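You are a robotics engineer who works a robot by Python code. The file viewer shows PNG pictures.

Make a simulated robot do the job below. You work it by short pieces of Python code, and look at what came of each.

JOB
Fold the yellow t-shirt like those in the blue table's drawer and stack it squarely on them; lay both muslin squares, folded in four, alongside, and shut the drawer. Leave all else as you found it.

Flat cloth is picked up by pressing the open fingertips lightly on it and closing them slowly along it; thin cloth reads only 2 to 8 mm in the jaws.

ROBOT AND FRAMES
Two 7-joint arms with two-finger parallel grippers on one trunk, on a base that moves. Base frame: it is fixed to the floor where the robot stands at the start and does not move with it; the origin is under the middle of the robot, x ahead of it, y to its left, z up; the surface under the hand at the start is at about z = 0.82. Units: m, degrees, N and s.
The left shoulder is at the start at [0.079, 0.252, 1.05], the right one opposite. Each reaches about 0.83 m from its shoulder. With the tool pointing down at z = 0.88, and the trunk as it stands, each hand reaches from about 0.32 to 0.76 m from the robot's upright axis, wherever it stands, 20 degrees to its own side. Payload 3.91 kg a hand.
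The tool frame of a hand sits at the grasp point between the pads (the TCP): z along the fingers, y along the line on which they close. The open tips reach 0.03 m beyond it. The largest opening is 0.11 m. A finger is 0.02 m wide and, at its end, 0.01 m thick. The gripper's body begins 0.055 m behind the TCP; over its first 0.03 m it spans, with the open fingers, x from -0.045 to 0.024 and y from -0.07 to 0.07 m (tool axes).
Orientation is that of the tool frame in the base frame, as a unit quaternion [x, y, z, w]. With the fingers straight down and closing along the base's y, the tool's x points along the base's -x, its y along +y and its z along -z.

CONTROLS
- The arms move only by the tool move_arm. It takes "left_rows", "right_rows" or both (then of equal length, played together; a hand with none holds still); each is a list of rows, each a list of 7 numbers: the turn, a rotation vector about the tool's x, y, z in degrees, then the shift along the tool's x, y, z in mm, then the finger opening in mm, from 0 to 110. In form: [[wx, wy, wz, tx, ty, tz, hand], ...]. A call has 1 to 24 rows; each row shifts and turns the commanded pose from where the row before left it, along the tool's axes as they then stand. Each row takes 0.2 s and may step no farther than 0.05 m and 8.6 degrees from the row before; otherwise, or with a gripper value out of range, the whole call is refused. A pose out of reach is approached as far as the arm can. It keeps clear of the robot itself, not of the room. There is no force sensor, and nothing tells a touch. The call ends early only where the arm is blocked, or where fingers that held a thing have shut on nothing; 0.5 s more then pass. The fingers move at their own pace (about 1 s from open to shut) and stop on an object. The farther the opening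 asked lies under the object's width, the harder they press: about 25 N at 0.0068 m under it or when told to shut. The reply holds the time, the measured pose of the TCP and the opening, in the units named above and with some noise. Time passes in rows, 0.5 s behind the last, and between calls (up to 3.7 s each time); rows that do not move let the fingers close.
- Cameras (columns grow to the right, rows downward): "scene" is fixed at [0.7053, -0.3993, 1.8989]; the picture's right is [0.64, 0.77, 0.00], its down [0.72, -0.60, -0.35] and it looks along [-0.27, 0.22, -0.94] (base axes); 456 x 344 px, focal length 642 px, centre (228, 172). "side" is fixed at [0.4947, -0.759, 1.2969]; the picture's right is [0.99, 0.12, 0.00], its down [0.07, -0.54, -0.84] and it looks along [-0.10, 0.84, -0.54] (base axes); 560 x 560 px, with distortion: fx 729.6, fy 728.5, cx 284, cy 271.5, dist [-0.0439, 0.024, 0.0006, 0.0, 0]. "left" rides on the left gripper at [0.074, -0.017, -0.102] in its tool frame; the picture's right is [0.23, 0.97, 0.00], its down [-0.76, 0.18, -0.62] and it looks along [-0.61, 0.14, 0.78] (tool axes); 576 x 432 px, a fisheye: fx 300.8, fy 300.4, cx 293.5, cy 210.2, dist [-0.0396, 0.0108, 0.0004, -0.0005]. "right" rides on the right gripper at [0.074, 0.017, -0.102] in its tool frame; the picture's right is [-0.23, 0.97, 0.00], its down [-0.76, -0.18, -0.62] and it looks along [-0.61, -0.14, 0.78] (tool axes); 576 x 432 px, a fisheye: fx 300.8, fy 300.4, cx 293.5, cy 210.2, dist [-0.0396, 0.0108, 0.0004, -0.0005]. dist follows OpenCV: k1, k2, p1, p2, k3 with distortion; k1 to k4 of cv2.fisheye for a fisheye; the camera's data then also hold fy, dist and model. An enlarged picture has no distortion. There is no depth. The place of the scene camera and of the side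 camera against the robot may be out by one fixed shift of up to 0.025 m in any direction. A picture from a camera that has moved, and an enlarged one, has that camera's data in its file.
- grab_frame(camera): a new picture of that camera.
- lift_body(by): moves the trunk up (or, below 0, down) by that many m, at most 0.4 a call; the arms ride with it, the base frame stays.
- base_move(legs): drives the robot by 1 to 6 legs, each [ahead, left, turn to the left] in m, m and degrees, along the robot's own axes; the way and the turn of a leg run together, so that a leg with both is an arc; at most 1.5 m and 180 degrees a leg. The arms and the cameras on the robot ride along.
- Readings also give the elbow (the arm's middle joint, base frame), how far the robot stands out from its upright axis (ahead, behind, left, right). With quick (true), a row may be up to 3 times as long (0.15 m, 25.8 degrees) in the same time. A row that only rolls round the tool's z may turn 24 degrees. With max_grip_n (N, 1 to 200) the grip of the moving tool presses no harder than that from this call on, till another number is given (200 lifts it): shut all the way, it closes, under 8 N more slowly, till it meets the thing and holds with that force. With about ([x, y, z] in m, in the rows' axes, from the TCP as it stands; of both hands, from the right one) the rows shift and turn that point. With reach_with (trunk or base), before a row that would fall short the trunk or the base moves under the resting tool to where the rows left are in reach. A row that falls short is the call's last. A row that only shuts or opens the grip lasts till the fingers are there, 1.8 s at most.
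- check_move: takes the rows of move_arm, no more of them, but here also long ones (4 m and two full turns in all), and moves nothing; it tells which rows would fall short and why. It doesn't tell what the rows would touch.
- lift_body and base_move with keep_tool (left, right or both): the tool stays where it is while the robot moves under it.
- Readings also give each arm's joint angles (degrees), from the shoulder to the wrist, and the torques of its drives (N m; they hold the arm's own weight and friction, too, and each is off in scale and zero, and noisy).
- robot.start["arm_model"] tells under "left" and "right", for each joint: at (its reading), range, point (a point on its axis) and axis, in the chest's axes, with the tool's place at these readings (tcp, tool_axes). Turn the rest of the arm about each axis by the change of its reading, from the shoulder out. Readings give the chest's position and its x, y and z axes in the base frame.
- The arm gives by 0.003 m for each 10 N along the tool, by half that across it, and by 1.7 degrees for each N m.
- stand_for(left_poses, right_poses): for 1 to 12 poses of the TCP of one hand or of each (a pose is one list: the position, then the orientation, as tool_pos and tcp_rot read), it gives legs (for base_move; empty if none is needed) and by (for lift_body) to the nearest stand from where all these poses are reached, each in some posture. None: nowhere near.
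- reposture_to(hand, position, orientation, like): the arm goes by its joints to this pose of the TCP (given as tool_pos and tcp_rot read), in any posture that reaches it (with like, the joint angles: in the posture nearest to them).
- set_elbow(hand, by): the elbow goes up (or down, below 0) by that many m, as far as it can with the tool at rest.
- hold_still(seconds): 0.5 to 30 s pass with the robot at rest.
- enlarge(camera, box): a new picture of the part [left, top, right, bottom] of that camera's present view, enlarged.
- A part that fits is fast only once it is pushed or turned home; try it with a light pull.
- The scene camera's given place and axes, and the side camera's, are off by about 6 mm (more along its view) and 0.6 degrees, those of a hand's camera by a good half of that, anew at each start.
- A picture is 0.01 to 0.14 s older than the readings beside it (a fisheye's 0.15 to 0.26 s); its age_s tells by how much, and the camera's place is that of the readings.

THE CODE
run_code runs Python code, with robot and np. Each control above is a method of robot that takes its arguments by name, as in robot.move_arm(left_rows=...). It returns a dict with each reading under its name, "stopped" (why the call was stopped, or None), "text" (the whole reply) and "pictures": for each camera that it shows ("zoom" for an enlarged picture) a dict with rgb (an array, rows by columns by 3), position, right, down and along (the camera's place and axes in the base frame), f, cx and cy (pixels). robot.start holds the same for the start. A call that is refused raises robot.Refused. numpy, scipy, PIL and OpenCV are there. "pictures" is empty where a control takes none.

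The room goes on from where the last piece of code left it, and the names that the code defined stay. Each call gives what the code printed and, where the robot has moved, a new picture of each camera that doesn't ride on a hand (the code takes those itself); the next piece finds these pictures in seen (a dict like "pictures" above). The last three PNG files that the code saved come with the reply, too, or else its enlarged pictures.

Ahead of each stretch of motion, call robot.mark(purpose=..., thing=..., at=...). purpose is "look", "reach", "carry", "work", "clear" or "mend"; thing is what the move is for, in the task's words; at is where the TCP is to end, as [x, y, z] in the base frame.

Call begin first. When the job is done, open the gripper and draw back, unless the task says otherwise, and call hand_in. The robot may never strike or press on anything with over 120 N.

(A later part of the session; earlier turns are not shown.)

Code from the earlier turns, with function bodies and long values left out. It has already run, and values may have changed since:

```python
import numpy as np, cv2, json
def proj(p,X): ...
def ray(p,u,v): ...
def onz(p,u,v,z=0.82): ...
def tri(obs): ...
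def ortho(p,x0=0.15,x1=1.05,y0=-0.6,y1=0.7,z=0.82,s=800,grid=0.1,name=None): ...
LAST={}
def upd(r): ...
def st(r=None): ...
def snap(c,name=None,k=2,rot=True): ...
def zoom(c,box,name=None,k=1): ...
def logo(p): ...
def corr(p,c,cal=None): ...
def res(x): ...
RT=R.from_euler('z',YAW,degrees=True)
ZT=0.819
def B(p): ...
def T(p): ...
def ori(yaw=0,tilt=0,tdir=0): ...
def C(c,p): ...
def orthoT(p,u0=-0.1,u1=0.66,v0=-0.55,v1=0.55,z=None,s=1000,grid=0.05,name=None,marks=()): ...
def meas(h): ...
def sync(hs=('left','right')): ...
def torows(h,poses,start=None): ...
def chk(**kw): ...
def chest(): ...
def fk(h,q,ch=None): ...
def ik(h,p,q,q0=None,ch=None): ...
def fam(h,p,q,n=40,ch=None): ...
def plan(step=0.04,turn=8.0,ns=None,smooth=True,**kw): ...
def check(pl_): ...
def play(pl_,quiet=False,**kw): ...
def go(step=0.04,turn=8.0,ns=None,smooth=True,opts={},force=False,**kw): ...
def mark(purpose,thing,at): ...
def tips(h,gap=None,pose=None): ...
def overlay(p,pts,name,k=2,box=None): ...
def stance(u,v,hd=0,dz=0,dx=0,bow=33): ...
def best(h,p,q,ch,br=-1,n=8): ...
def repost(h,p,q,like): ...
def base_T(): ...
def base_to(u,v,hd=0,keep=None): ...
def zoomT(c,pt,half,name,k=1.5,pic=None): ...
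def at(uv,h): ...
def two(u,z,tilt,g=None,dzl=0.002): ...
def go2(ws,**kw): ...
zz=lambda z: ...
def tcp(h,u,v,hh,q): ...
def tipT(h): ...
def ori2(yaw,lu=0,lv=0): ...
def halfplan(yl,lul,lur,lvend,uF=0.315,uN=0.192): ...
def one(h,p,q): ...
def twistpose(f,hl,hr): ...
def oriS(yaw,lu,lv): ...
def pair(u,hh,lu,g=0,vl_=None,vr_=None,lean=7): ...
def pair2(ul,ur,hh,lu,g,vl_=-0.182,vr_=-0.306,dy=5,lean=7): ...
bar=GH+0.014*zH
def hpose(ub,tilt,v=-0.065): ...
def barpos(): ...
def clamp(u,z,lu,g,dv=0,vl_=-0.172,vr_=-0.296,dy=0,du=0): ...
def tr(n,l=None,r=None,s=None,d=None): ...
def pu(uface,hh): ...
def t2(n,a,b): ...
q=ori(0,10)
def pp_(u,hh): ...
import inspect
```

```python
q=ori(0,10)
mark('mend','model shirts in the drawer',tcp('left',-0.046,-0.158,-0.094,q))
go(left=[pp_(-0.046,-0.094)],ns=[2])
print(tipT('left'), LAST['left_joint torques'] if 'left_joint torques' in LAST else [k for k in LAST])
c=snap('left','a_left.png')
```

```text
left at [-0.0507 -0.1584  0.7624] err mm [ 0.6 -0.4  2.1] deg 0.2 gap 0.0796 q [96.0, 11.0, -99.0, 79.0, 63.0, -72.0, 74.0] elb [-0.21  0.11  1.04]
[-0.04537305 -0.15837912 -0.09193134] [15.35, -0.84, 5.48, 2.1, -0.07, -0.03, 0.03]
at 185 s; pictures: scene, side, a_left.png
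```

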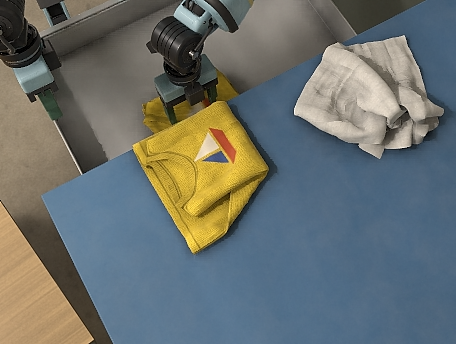

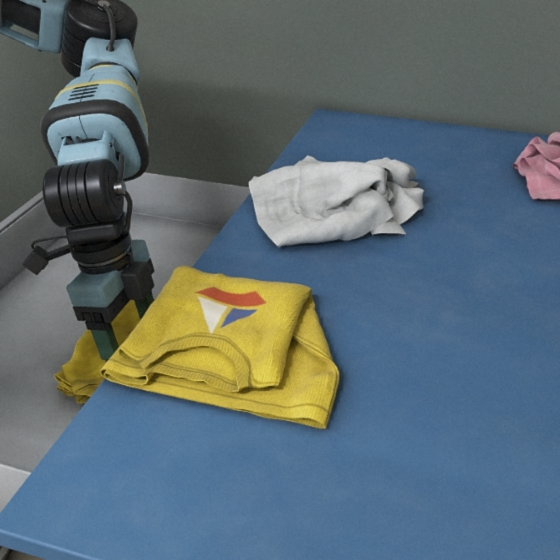

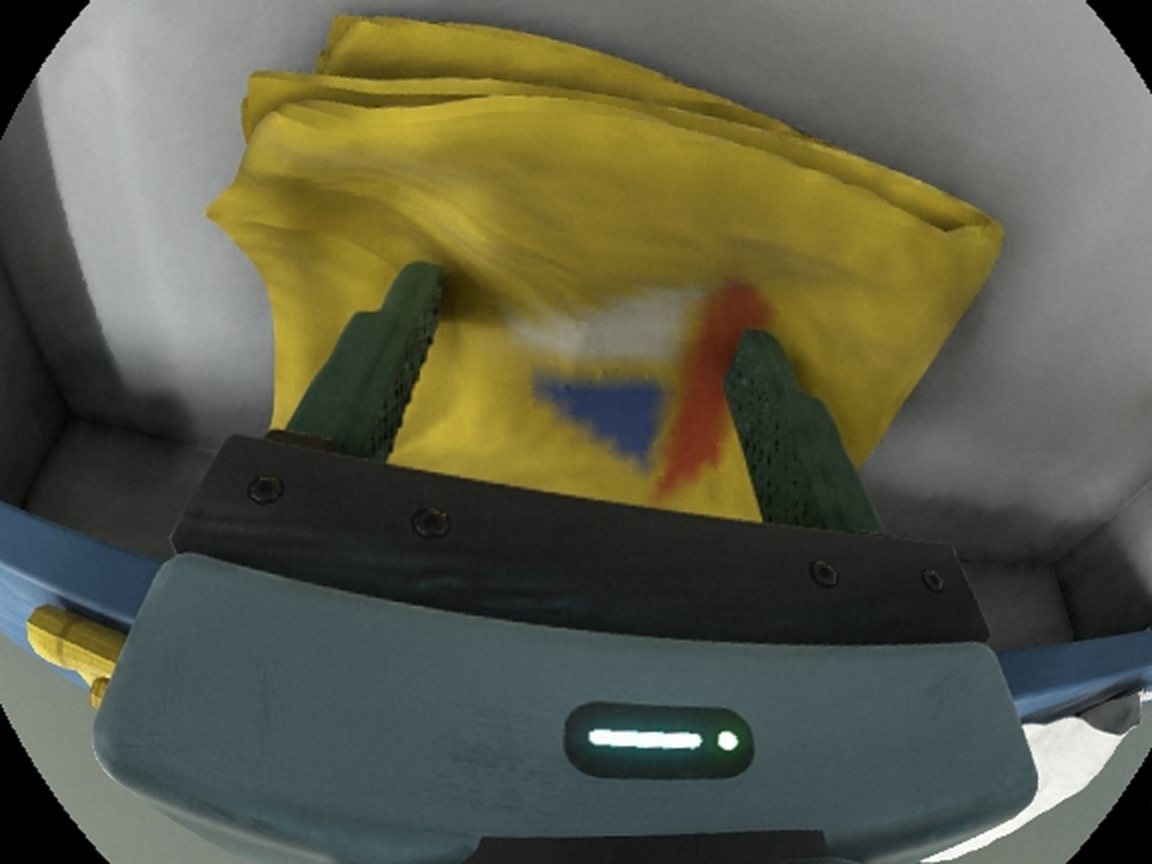

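```python
mark('mend','model shirts in the drawer',tcp('left',-0.102,-0.158,-0.094,q))
go(left=[pp_(-0.071,-0.094)],ns=[4])
print(tipT('left'))
c2=snap('left','a_left.png')
```

```text
left at [-0.0753 -0.1583  0.7624] err mm [ 1.  -0.3  2.1] deg 0.4 gap 0.0799 q [97.0, 13.0, -100.0, 85.0, 62.0, -72.0, 79.0] elb [-0.21  0.12  1.04]
[-0.06985261 -0.15832342 -0.09191015]
at 187 s; pictures: scene, side, a_left.png
```

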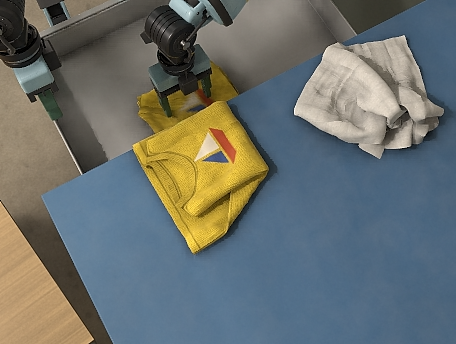

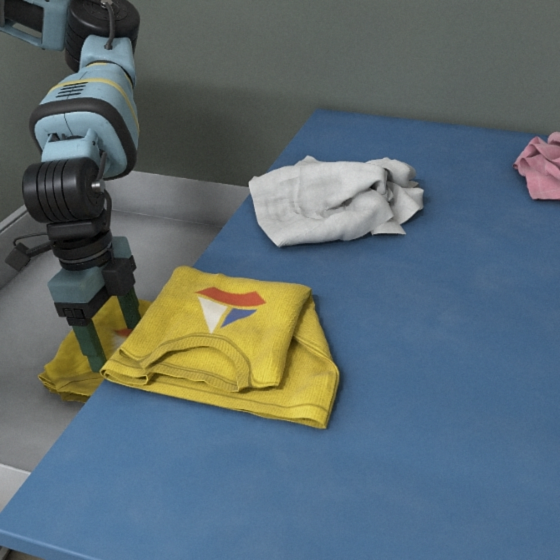

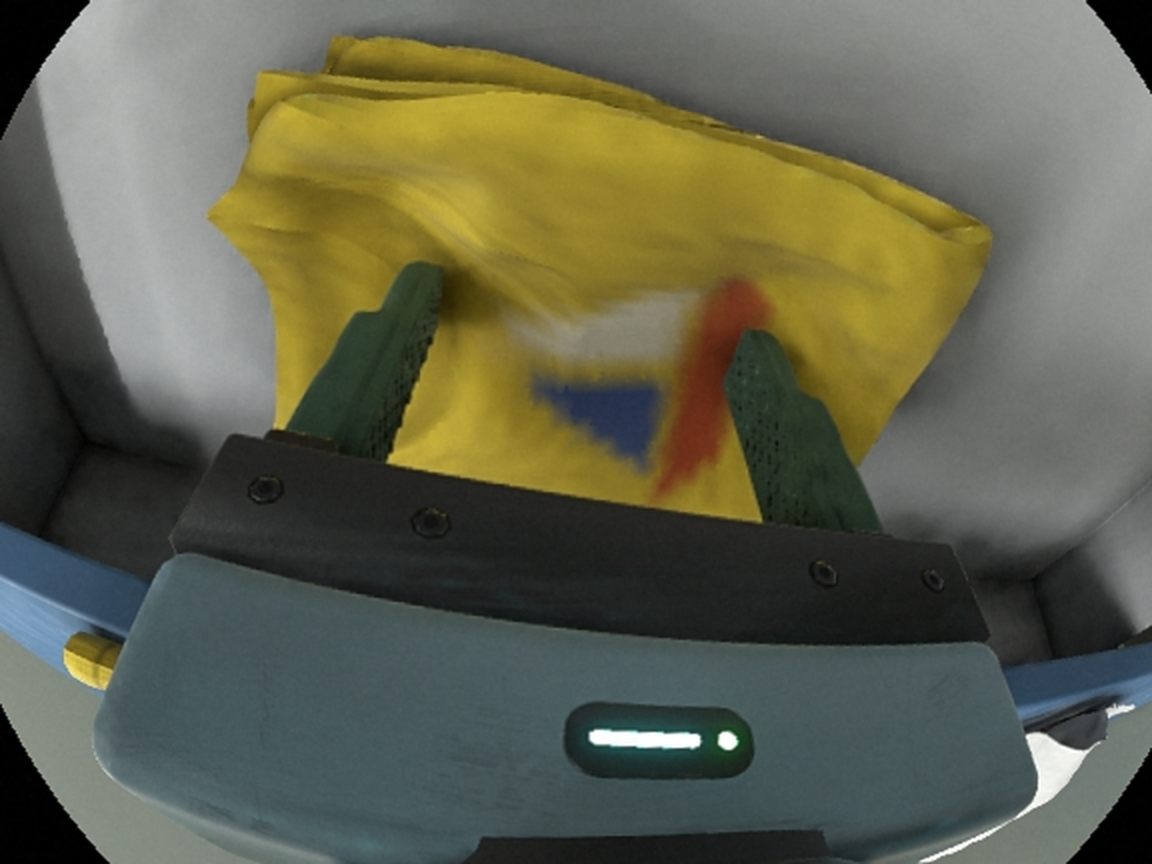

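```python
import linecache
q=ori(0,10)
mark('mend','model shirts in the drawer',tcp('left',-0.102,-0.158,-0.094,q))
go(left=[pp_(-0.102,-0.094)],ns=[4])
mark('clear','model shirts in the drawer',[-0.17,-0.12,0.90])
go(step=[0.02,0.04],left=[(tcp('left',-0.104,-0.158,-0.05,q),q,80),([-0.17,-0.12,0.90],ori(-30,10),60)])
c2=snap('left','a_left.png'); SP=snap('scene')
orthoT(C('scene',SP),-0.3,0.05,-0.35,0.05,s=2000,z=0.745,grid=0.02,name='o1.png');
```

```text
left at [-0.1061 -0.1585  0.7626] err mm [ 1.1 -0.5  2.3] deg 0.3 gap 0.0799 q [96.0, 15.0, -101.0, 92.0, 59.0, -74.0, 84.0] elb [-0.21  0.13  1.03]
left at [-0.1708 -0.1199  0.8999] err mm [-0.8  0.1 -0.1] deg 0.1 gap 0.0598 q [111.0, 25.0, -97.0, 120.0, 72.0, -85.0, 66.0] elb [-0.21  0.19  1.12]
at 190 s; pictures: scene, side, a_left.png, o1.png
```

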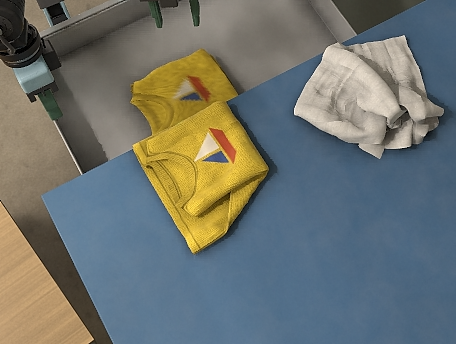

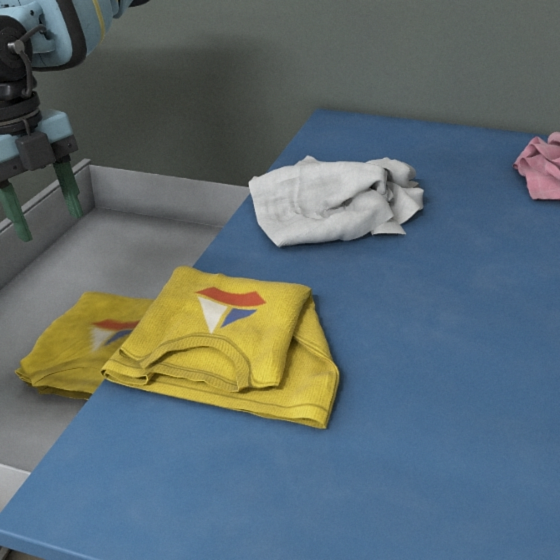

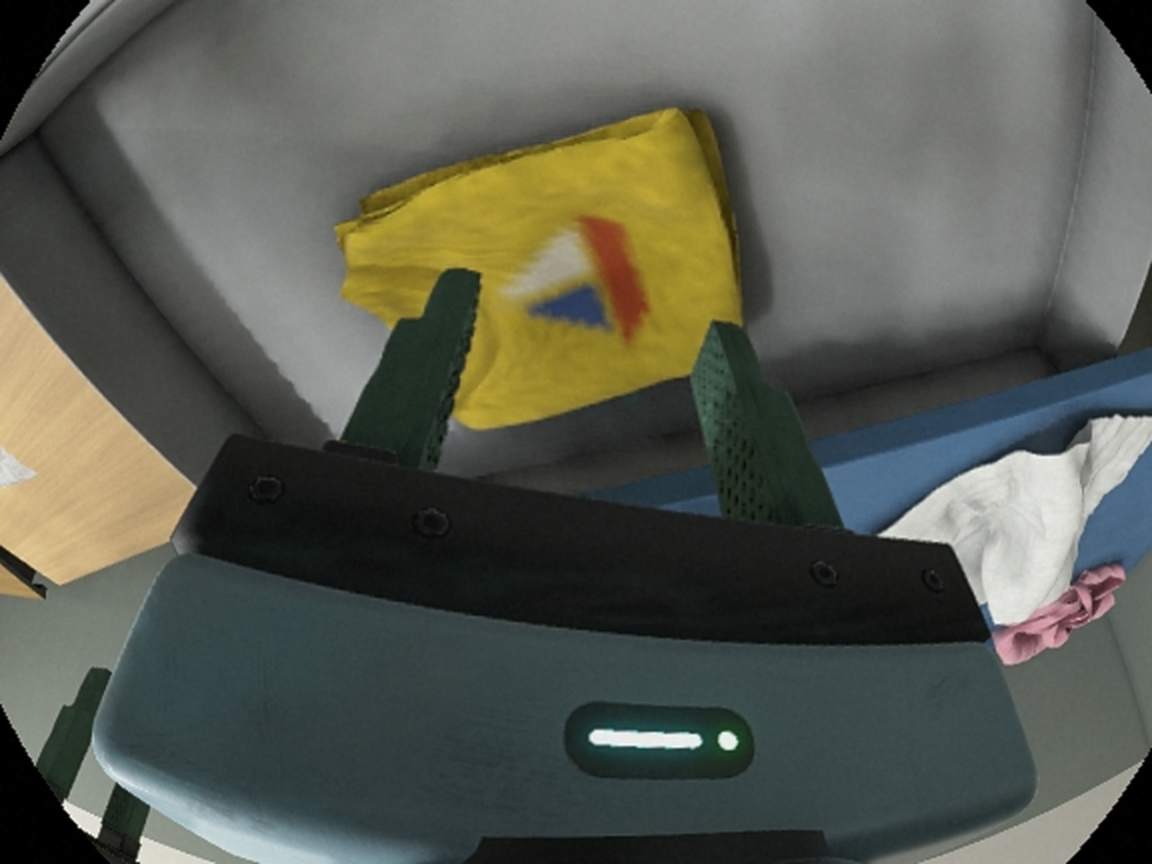

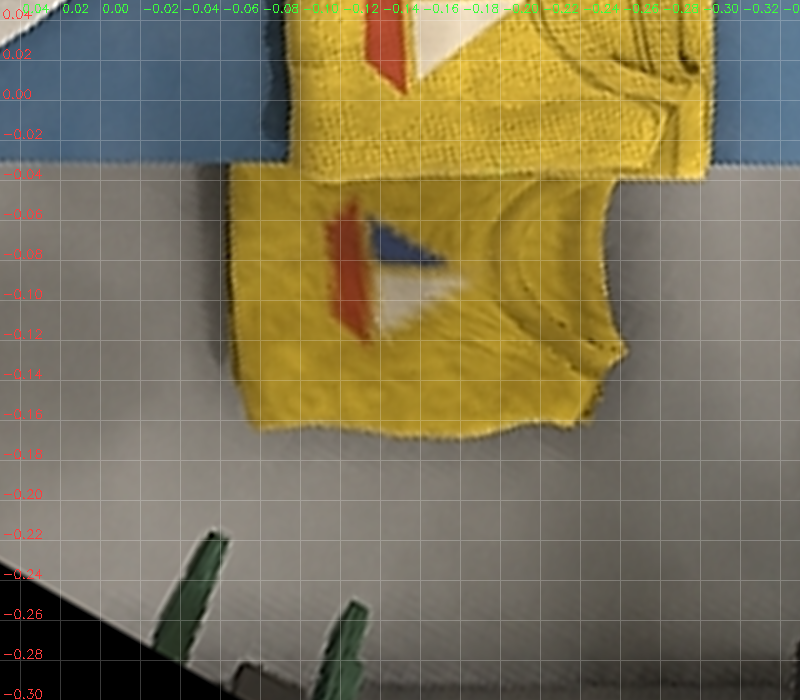

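```python
mark('reach','drawer handle',hpose(-0.3695,14)[0])
base_to(-0.675,-0.18,0)
pg,qg,_=hpose(-0.3695,14); zg=RT.inv().apply(qg.apply([0,0,1]))
full=plan(step=0.045,left=[([-0.36,-0.075,0.86],ori(-90,9),38),(pg-0.055*zg,qg,38),(pg,qg,38),hpose(-0.22,30),hpose(-0.02,35)]); t=check(full); print(t)
if 'every' in t:
    go(step=0.04,left=[([-0.355,-0.075,0.865],ori(-80,9),40),(pg-0.06*zg,qg,38)])
    PL=snap('left')
    overlay(C('left',PL),tips('left')+[B([-0.3695,v,bar[2]]) for v in np.linspace(-0.1834,-0.0252,9)],'a.png')
```

```text
base [-0.67  -0.179 -0.1  ] None t 191.0 [array([-0.265, -0.121,  0.9  ]), array([-0.186, -0.401,  0.97 ])]
every row is in reach
left at [-0.3862 -0.0645  0.822 ] err mm [ 1.2  0.5 -0.2] deg 0.2 gap 0.0367 q [106.0, 28.0, -118.0, 142.0, 47.0, -84.0, 31.0] elb [-0.31  0.21  1.09]
at 194 s; pictures: scene, side, a.png
```

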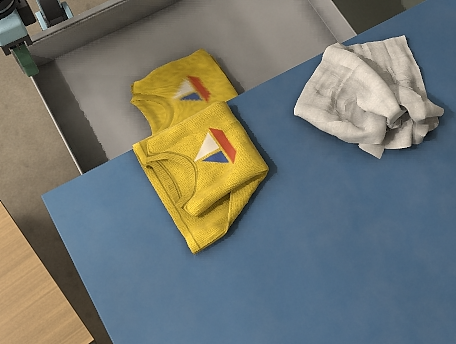

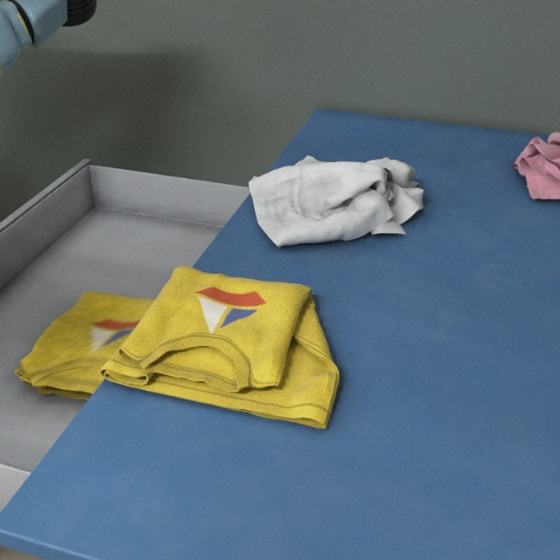

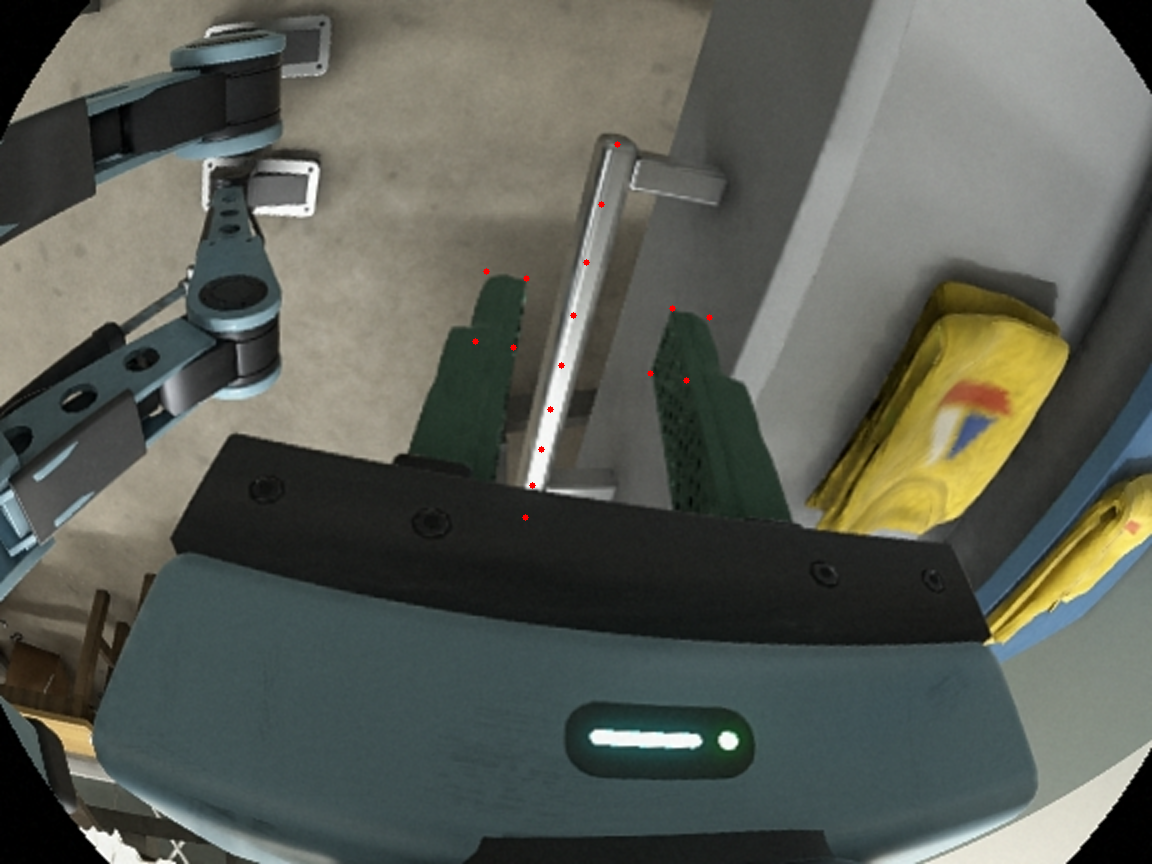

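```python
go(step=0.03,left=[(pg,qg,31),(None,None,0)],ns=[2,1])
mark('work','push the drawer in, to stand at the table',hpose(-0.03,35)[0])
go(step=[0.015,0.04,0.04,0.015],left=[hpose(-0.345,16),hpose(-0.22,30),hpose(-0.06,35),hpose(-0.029,35)])
print('bar',barpos(),LAST['left_joint torques'])
```

```text
left at [-0.3727 -0.065   0.7632] err mm [ 0.2 -0.  -0.8] deg 0.4 gap 0.0148 q [102.0, 28.0, -123.0, 133.0, 40.0, -78.0, 28.0] elb [-0.32  0.2   1.06]
left at [-0.0436 -0.0662  0.7622] err mm [-6.5 -1.2  0.4] deg 1.3 gap 0.0176 q [107.0, 18.0, -119.0, 78.0, 47.0, -48.0, -2.0] elb [-0.29  0.15  1.09]
bar [-0.03578666 -0.06624476  0.75056492] [24.71, 1.36, 8.5, -6.26, -2.6, 0.15, -0.11]
at 198 s; pictures: scene, side
```

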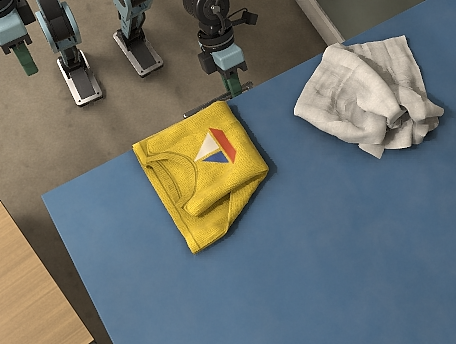

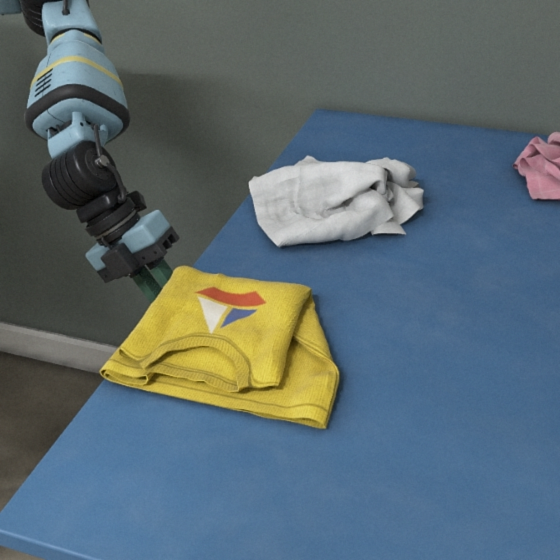

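```python
pm=T(meas('left')[0]); qh=ori(-90,35); zg=RT.inv().apply(qh.apply([0,0,1]))
mark('clear','drawer handle',[-0.17,-0.03,0.96])
go(step=[0.04,0.03,0.045],left=[(pm,qh,36),(pm-0.055*zg,qh,36),([-0.17,-0.03,0.96],ori(-90,5),44)])
mark('reach','yellow t-shirt',[0.16,-0.39,0.97])
base_to(-0.33,-0.17,0)
ZS=zoom('scene',[110,90,300,270],'z1.png',2); ZD=zoom('side',[90,240,360,450],'z2.png',2)
PR=snap('right','r.png')
```

```text
left at [-0.169  -0.0298  0.9601] err mm [1.  0.2 0.1] deg 0.2 gap 0.0425 q [130.0, 34.0, -109.0, 105.0, 95.0, -74.0, -22.0] elb [-0.33  0.24  1.22]
base [-0.334 -0.17   0.   ] None t 202.8 [array([ 0.171, -0.021,  0.959]), array([ 0.154, -0.392,  0.969])]
at 203 s; pictures: scene, side, z1.png, z2.png, r.png
```

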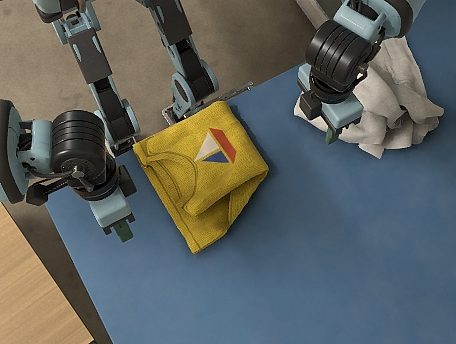

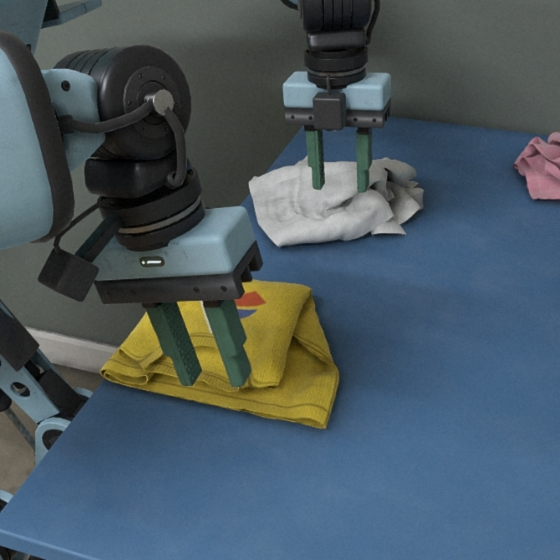

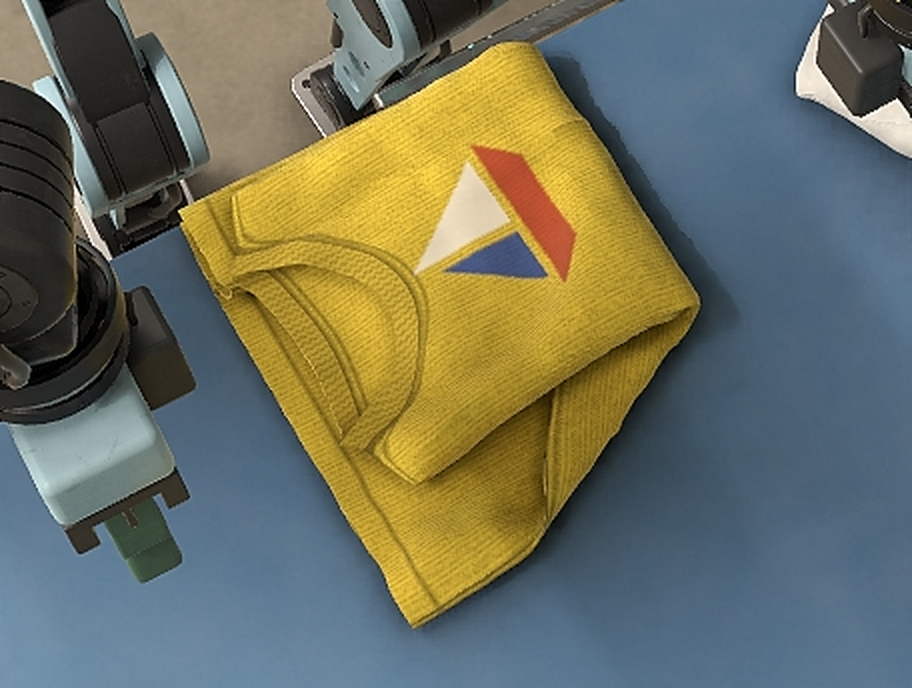

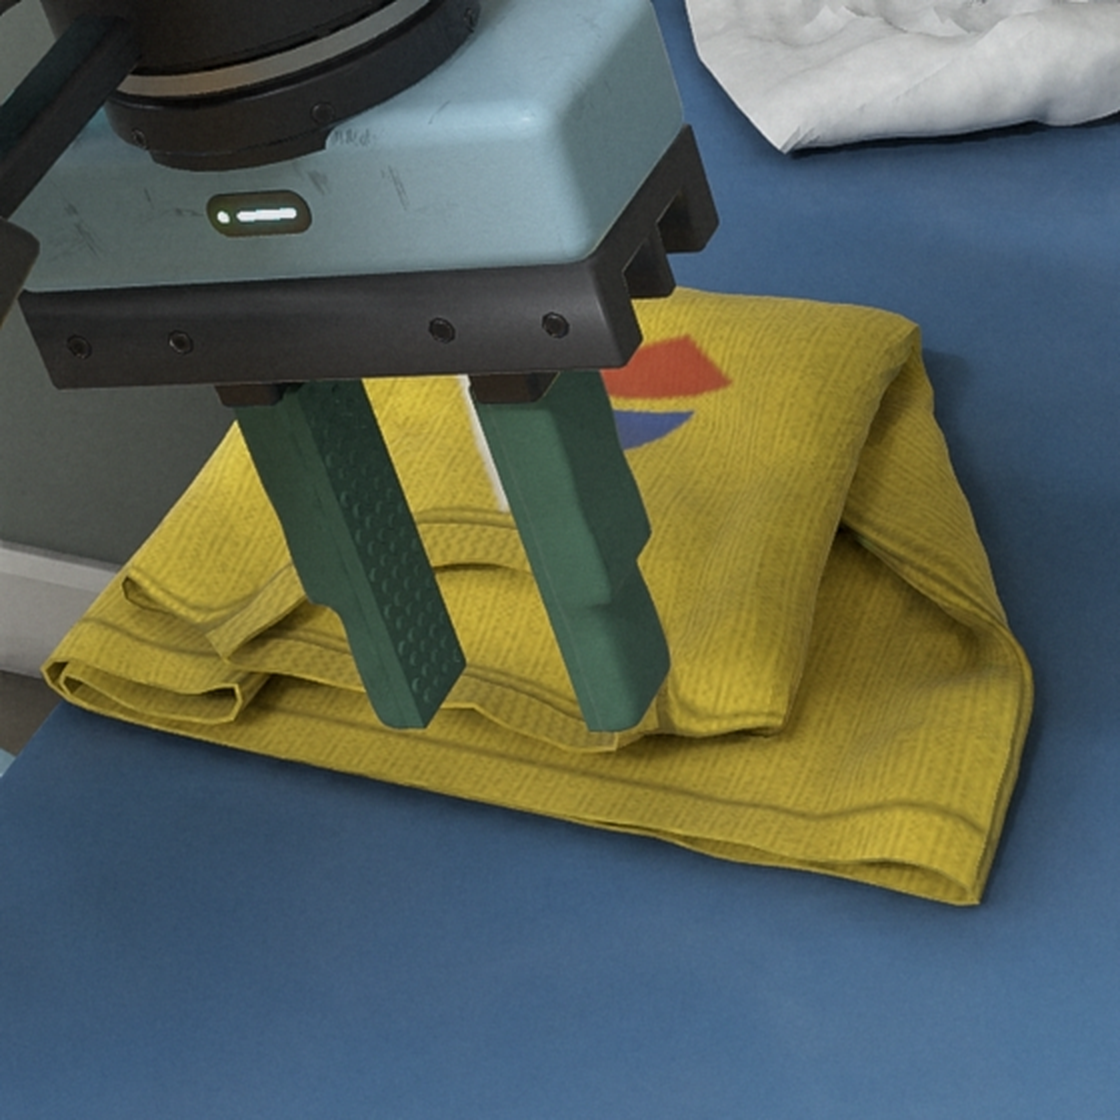

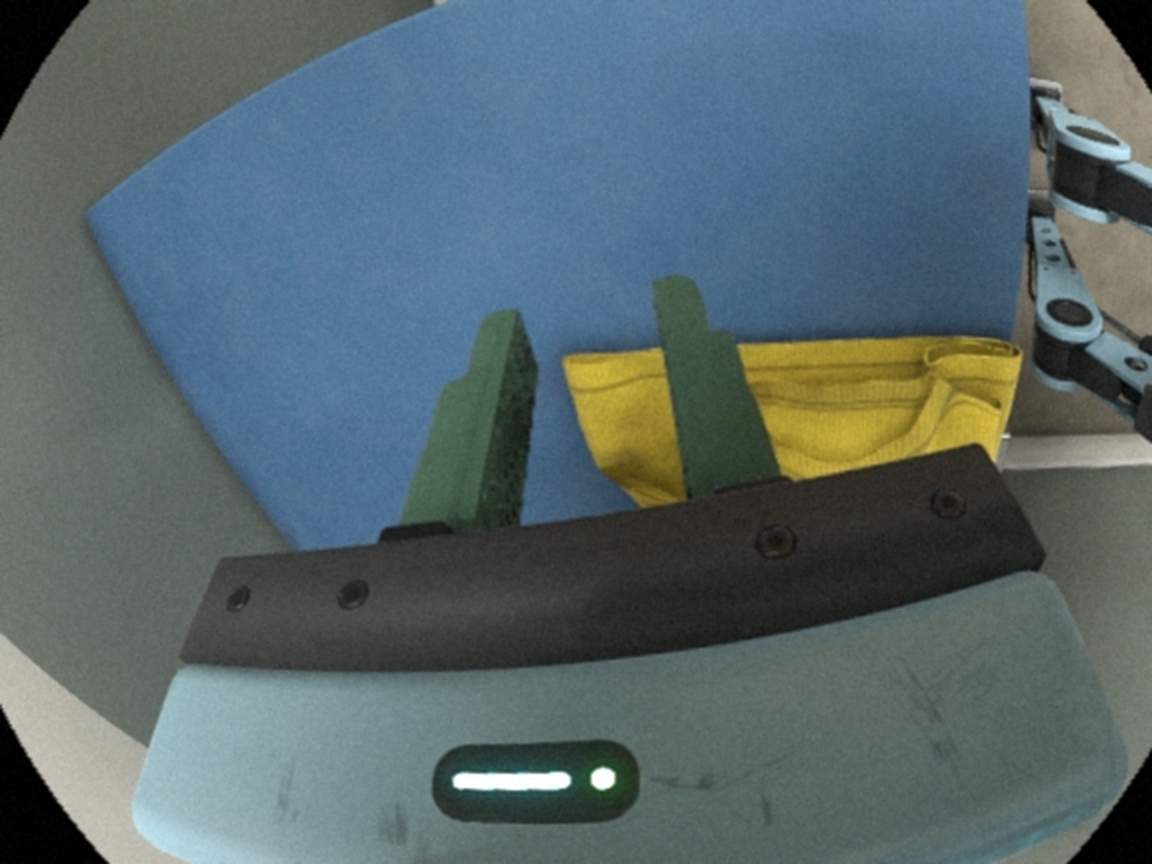

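```python
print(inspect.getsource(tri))
zs=C('scene',ZS); zd=C('side',ZD)
pts={'hem corner':((413,627),(978,903)),'shoulder':((415,483),(783,728)),'collar tip':((343,448),(617,750)),'kink':((540,540),(1030,680)),'foldend':((699,303),(918,327)),'near hem':((180,207),(42,672)),'near flap edge':((222,293),(240,690))}
for k,(a,b) in pts.items():
    try:
        x=tri([(zs,a[0]/2,a[1]/2),(zd,b[0]/2,b[1]/2)]); print(k,[np.round(T(x[0]),4),x[1]] if isinstance(x,tuple) else T(x).round(4))
    except Exception as e: print(e); break
orthoT(zs,-0.03,0.26,-0.35,-0.08,s=3000,z=ZT+0.008,grid=0.02,name='o1.png');
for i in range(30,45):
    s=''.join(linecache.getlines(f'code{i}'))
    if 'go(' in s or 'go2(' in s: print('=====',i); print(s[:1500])
```

```text
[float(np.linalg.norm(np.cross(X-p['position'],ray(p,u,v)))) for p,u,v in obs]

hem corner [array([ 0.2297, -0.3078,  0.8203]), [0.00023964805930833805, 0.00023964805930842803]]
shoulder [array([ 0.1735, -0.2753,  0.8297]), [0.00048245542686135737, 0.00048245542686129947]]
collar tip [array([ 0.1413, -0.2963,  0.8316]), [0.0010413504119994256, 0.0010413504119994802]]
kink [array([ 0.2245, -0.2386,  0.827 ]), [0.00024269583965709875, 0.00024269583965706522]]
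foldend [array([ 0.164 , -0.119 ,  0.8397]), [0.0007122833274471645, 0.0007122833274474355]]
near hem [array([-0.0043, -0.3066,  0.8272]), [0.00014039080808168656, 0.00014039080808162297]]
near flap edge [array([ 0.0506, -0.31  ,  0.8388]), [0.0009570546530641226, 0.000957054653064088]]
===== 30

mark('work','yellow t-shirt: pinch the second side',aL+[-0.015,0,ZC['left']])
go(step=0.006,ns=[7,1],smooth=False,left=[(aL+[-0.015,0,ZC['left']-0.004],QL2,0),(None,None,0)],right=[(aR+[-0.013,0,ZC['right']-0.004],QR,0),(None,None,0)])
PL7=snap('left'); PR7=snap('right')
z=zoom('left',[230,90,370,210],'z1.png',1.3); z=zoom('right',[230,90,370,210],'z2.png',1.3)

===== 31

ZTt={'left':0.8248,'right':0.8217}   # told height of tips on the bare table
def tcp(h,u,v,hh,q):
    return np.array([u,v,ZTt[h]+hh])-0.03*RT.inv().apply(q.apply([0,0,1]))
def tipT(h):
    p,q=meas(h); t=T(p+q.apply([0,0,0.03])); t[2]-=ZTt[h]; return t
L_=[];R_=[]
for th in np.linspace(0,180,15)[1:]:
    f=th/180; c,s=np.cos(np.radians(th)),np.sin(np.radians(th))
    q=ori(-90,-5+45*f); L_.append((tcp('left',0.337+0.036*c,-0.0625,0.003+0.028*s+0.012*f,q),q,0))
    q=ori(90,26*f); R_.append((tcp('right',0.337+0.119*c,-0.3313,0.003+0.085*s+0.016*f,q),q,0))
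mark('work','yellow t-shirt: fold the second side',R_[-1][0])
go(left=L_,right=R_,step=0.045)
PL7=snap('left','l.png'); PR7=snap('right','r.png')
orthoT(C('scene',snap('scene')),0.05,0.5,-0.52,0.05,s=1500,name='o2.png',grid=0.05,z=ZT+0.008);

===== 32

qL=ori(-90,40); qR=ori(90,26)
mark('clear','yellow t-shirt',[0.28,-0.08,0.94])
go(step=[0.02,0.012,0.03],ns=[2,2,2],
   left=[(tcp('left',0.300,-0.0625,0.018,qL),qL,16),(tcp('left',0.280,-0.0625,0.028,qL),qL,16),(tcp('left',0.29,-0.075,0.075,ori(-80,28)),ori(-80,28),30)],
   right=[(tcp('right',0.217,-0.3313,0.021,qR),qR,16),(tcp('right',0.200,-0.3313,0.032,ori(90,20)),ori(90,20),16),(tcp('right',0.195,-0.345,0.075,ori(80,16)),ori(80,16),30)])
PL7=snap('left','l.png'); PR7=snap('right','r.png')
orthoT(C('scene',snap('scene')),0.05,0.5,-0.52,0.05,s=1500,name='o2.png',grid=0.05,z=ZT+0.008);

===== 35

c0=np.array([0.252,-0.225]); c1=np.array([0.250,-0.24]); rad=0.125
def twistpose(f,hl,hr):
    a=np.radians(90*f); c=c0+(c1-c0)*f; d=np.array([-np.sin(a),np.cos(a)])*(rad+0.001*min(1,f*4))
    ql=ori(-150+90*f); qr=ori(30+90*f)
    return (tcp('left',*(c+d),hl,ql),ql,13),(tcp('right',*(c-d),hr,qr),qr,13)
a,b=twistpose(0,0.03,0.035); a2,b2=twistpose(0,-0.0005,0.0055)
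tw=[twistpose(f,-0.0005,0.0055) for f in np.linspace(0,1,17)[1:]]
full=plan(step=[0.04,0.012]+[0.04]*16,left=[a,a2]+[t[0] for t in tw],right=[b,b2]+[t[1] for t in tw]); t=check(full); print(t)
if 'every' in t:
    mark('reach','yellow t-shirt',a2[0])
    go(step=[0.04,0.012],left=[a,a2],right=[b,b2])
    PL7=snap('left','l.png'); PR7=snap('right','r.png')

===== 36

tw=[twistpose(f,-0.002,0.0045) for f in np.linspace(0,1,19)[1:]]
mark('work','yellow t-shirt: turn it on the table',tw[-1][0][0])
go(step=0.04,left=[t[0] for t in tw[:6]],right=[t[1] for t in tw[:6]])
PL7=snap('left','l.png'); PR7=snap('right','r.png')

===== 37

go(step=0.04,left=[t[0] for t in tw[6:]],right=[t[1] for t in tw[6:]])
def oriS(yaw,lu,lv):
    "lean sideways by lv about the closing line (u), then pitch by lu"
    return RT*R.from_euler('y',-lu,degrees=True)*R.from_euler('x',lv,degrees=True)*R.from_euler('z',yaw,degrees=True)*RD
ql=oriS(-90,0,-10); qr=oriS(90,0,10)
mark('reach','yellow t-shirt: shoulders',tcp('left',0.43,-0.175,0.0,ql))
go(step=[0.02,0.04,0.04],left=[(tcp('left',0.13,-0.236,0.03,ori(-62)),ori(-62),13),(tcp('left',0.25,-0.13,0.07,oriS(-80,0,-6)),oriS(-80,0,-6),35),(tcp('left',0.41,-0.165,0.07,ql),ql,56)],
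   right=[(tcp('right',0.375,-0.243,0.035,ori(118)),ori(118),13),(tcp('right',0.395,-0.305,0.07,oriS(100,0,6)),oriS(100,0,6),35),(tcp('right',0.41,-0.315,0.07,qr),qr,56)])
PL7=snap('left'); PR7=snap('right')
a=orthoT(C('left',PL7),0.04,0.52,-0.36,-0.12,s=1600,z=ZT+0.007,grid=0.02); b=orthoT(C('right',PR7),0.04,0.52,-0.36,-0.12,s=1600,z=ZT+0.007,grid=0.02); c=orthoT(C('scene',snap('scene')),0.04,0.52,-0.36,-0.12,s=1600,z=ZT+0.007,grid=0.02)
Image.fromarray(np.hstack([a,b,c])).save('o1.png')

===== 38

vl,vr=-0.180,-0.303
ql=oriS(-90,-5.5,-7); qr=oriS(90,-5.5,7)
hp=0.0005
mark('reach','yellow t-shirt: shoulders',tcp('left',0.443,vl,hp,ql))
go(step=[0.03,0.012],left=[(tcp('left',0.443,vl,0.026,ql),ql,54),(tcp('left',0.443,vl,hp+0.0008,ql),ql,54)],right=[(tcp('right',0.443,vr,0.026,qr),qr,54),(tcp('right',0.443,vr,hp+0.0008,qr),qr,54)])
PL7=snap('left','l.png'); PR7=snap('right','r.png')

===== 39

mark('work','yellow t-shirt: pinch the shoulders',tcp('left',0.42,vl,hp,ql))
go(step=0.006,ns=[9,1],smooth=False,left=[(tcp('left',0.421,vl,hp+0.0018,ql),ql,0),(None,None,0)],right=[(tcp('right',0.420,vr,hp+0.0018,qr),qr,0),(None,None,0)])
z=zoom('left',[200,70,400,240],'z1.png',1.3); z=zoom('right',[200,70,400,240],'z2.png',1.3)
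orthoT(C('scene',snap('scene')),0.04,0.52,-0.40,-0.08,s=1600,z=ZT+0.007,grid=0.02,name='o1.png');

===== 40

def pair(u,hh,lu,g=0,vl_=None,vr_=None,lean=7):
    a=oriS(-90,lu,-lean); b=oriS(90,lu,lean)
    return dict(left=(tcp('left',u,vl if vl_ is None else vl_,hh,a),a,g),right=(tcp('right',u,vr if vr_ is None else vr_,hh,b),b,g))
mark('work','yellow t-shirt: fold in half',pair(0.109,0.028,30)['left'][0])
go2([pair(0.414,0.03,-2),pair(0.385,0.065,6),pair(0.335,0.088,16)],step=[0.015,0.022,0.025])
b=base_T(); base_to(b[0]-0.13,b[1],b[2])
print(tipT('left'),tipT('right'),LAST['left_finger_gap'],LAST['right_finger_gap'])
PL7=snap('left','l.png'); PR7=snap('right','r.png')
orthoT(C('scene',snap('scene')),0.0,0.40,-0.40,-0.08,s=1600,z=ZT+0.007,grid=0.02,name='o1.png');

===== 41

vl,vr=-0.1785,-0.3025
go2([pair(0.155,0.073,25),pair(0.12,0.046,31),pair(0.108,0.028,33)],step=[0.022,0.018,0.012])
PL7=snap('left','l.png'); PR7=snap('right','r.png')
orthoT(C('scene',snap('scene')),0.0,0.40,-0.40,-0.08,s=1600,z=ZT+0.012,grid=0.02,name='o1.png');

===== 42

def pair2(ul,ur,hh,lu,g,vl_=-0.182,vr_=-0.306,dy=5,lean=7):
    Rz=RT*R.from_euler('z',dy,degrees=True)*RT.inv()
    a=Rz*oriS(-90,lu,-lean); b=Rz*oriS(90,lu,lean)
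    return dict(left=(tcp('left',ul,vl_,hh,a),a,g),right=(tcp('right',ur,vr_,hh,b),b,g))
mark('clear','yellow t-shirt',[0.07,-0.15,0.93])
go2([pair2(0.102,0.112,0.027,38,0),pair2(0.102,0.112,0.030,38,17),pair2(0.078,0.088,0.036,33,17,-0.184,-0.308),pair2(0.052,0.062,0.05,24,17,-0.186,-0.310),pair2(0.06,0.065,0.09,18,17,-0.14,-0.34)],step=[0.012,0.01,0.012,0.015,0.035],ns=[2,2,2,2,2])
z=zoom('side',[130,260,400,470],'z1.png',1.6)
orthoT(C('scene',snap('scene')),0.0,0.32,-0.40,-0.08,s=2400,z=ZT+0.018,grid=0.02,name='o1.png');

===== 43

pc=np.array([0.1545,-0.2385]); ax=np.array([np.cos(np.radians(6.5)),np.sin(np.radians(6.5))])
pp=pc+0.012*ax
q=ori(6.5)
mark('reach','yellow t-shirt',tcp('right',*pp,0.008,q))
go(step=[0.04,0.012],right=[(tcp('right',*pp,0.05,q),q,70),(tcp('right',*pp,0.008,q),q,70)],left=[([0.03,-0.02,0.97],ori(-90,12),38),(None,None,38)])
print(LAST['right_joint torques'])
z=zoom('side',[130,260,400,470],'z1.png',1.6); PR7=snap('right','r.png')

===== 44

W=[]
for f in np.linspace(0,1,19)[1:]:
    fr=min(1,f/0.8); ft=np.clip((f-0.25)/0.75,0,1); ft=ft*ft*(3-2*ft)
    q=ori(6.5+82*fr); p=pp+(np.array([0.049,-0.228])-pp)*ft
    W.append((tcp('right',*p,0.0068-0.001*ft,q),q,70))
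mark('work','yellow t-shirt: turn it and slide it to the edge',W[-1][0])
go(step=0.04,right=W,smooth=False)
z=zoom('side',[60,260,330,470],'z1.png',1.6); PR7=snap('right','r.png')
at 203 s; pictures: o1.png
```

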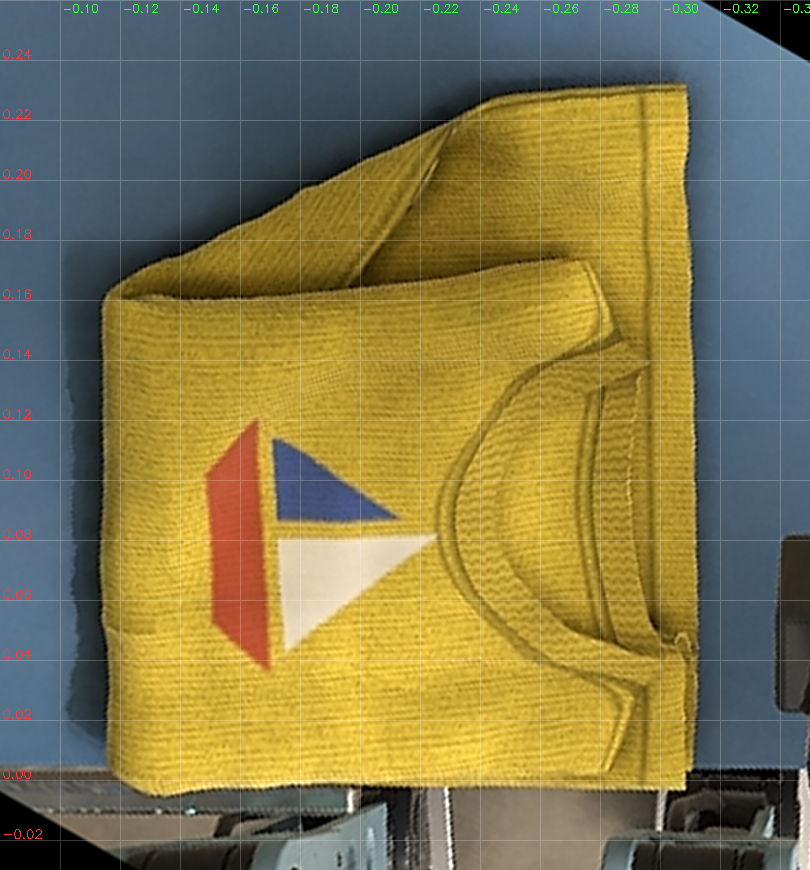

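```python
vp=-0.3025; qr=oriS(90,-5,0)
mark('mend','yellow t-shirt: open flap',tcp('right',0.2265,vp,0.0,qr))
go(step=[0.04,0.02],right=[(tcp('right',0.224,-0.315,0.05,qr),qr,32),(tcp('right',0.2265,vp,0.012,qr),qr,32)])
PR=snap('right'); z=zoom('right',[200,80,400,240],'z1.png',1.5); z2=zoom('side',[230,330,380,460],'z2.png',1.5)
orthoT(C('right',PR),0.12,0.28,-0.36,-0.22,s=4000,z=ZT+0.003,grid=0.02,name='o1.png');
```

```text
right at [ 0.2294 -0.3029  0.8633] err mm [ 0.2 -0.4 -0.3] deg 0.2 gap 0.0324 q [109.0, 24.0, -96.0, 76.0, 90.0, -82.0, -37.0] elb [ 0.04 -0.53  1.11]
at 205 s; pictures: scene, side, z1.png, z2.png, o1.png
```

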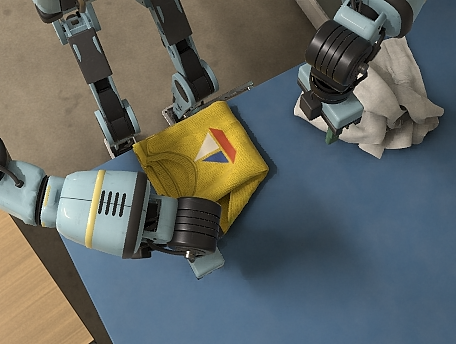

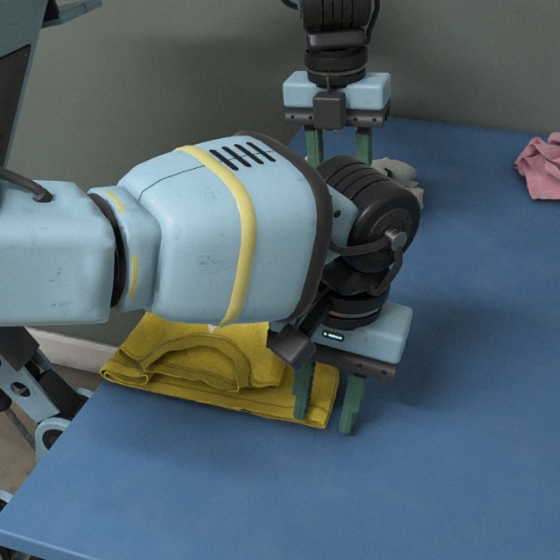

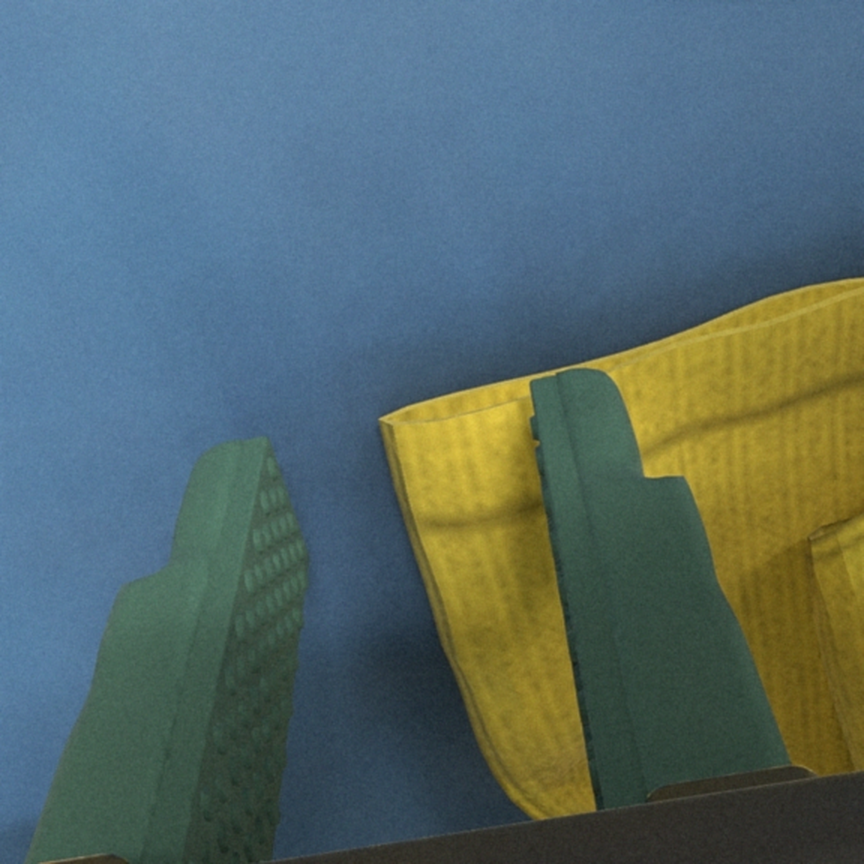

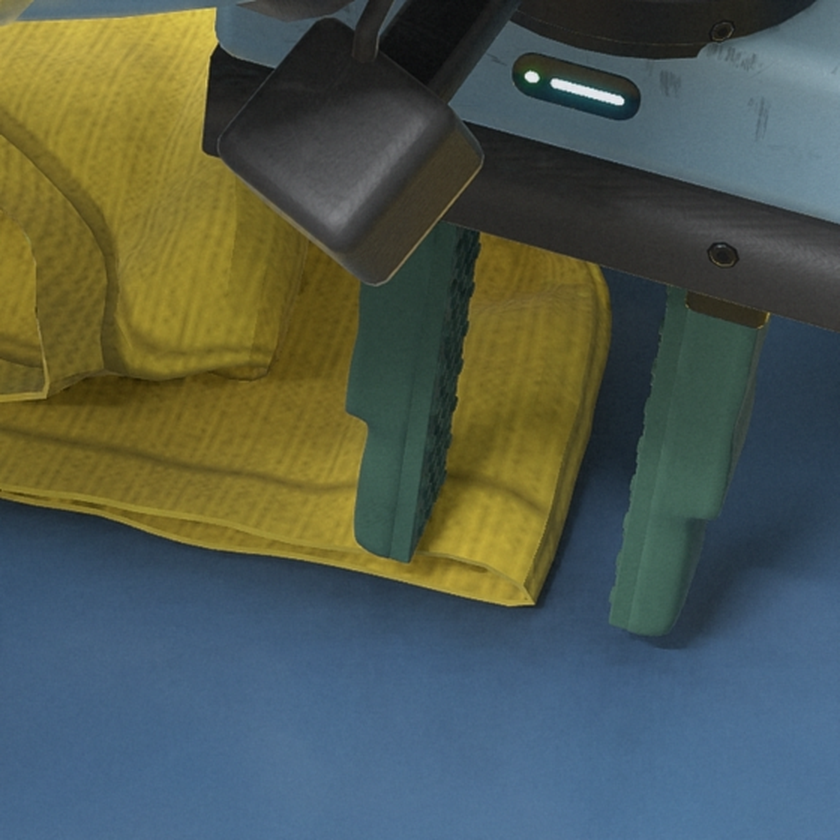

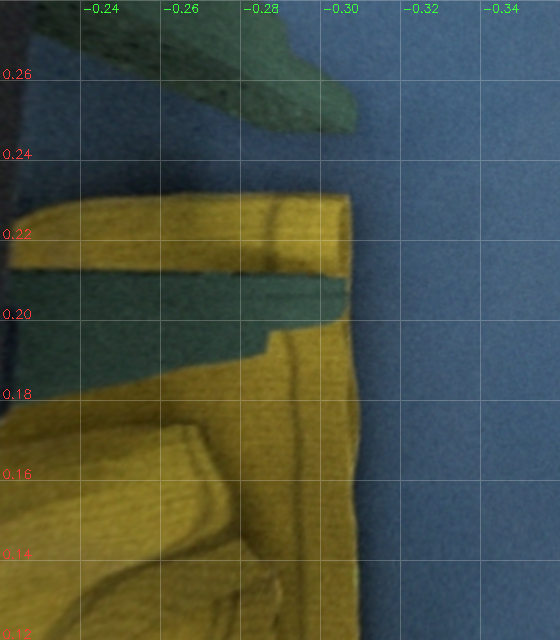

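```python
go(step=0.012,right=[(tcp('right',0.2265,vp,-0.0003,qr),qr,32)])
go(step=0.006,ns=[6,1],smooth=False,right=[(tcp('right',0.2125,vp,0.0008,qr),qr,0),(None,None,0)])
z=zoom('right',[200,80,400,240],'z1.png',1.3)
def flap(th):
    f=th/180; c,s=np.cos(np.radians(th)),np.sin(np.radians(th))
    q=ori(90,-5+46*min(1,f*1.25)); return (tcp('right',0.1735+0.039*c,vp-0.003*f,0.002+0.024*s+0.009*f,q),q,0)
if LAST['right_finger_gap']>0.001:
    mark('mend','yellow t-shirt: fold the flap back in',flap(180)[0])
    go(step=0.02,right=[flap(t) for t in (20,40,60,80,100)])
    z=zoom('right',[180,60,440,260],'z2.png',1.3); z2=zoom('side',[200,320,380,460],'z3.png',1.5)
```

```text
right at [ 0.2292 -0.3023  0.8548] err mm [0.  0.2 3.5] deg 0.4 gap 0.032 q [108.0, 23.0, -97.0, 76.0, 90.0, -82.0, -37.0] elb [ 0.04 -0.53  1.1 ]
right at [ 0.2153 -0.3016  0.8546] err mm [0.2 0.9 2.2] deg 0.4 gap 0.0036 q [108.0, 25.0, -97.0, 80.0, 89.0, -82.0, -35.0] elb [ 0.04 -0.53  1.1 ]
right at [ 0.1519 -0.3041  0.8798] err mm [-1.3  0.1  0.7] deg 0.2 gap 0.0025 q [111.0, 37.0, -104.0, 120.0, 51.0, -77.0, 1.0] elb [ 0.01 -0.6   1.12]
at 208 s; pictures: scene, side, z1.png, z2.png, z3.png
```

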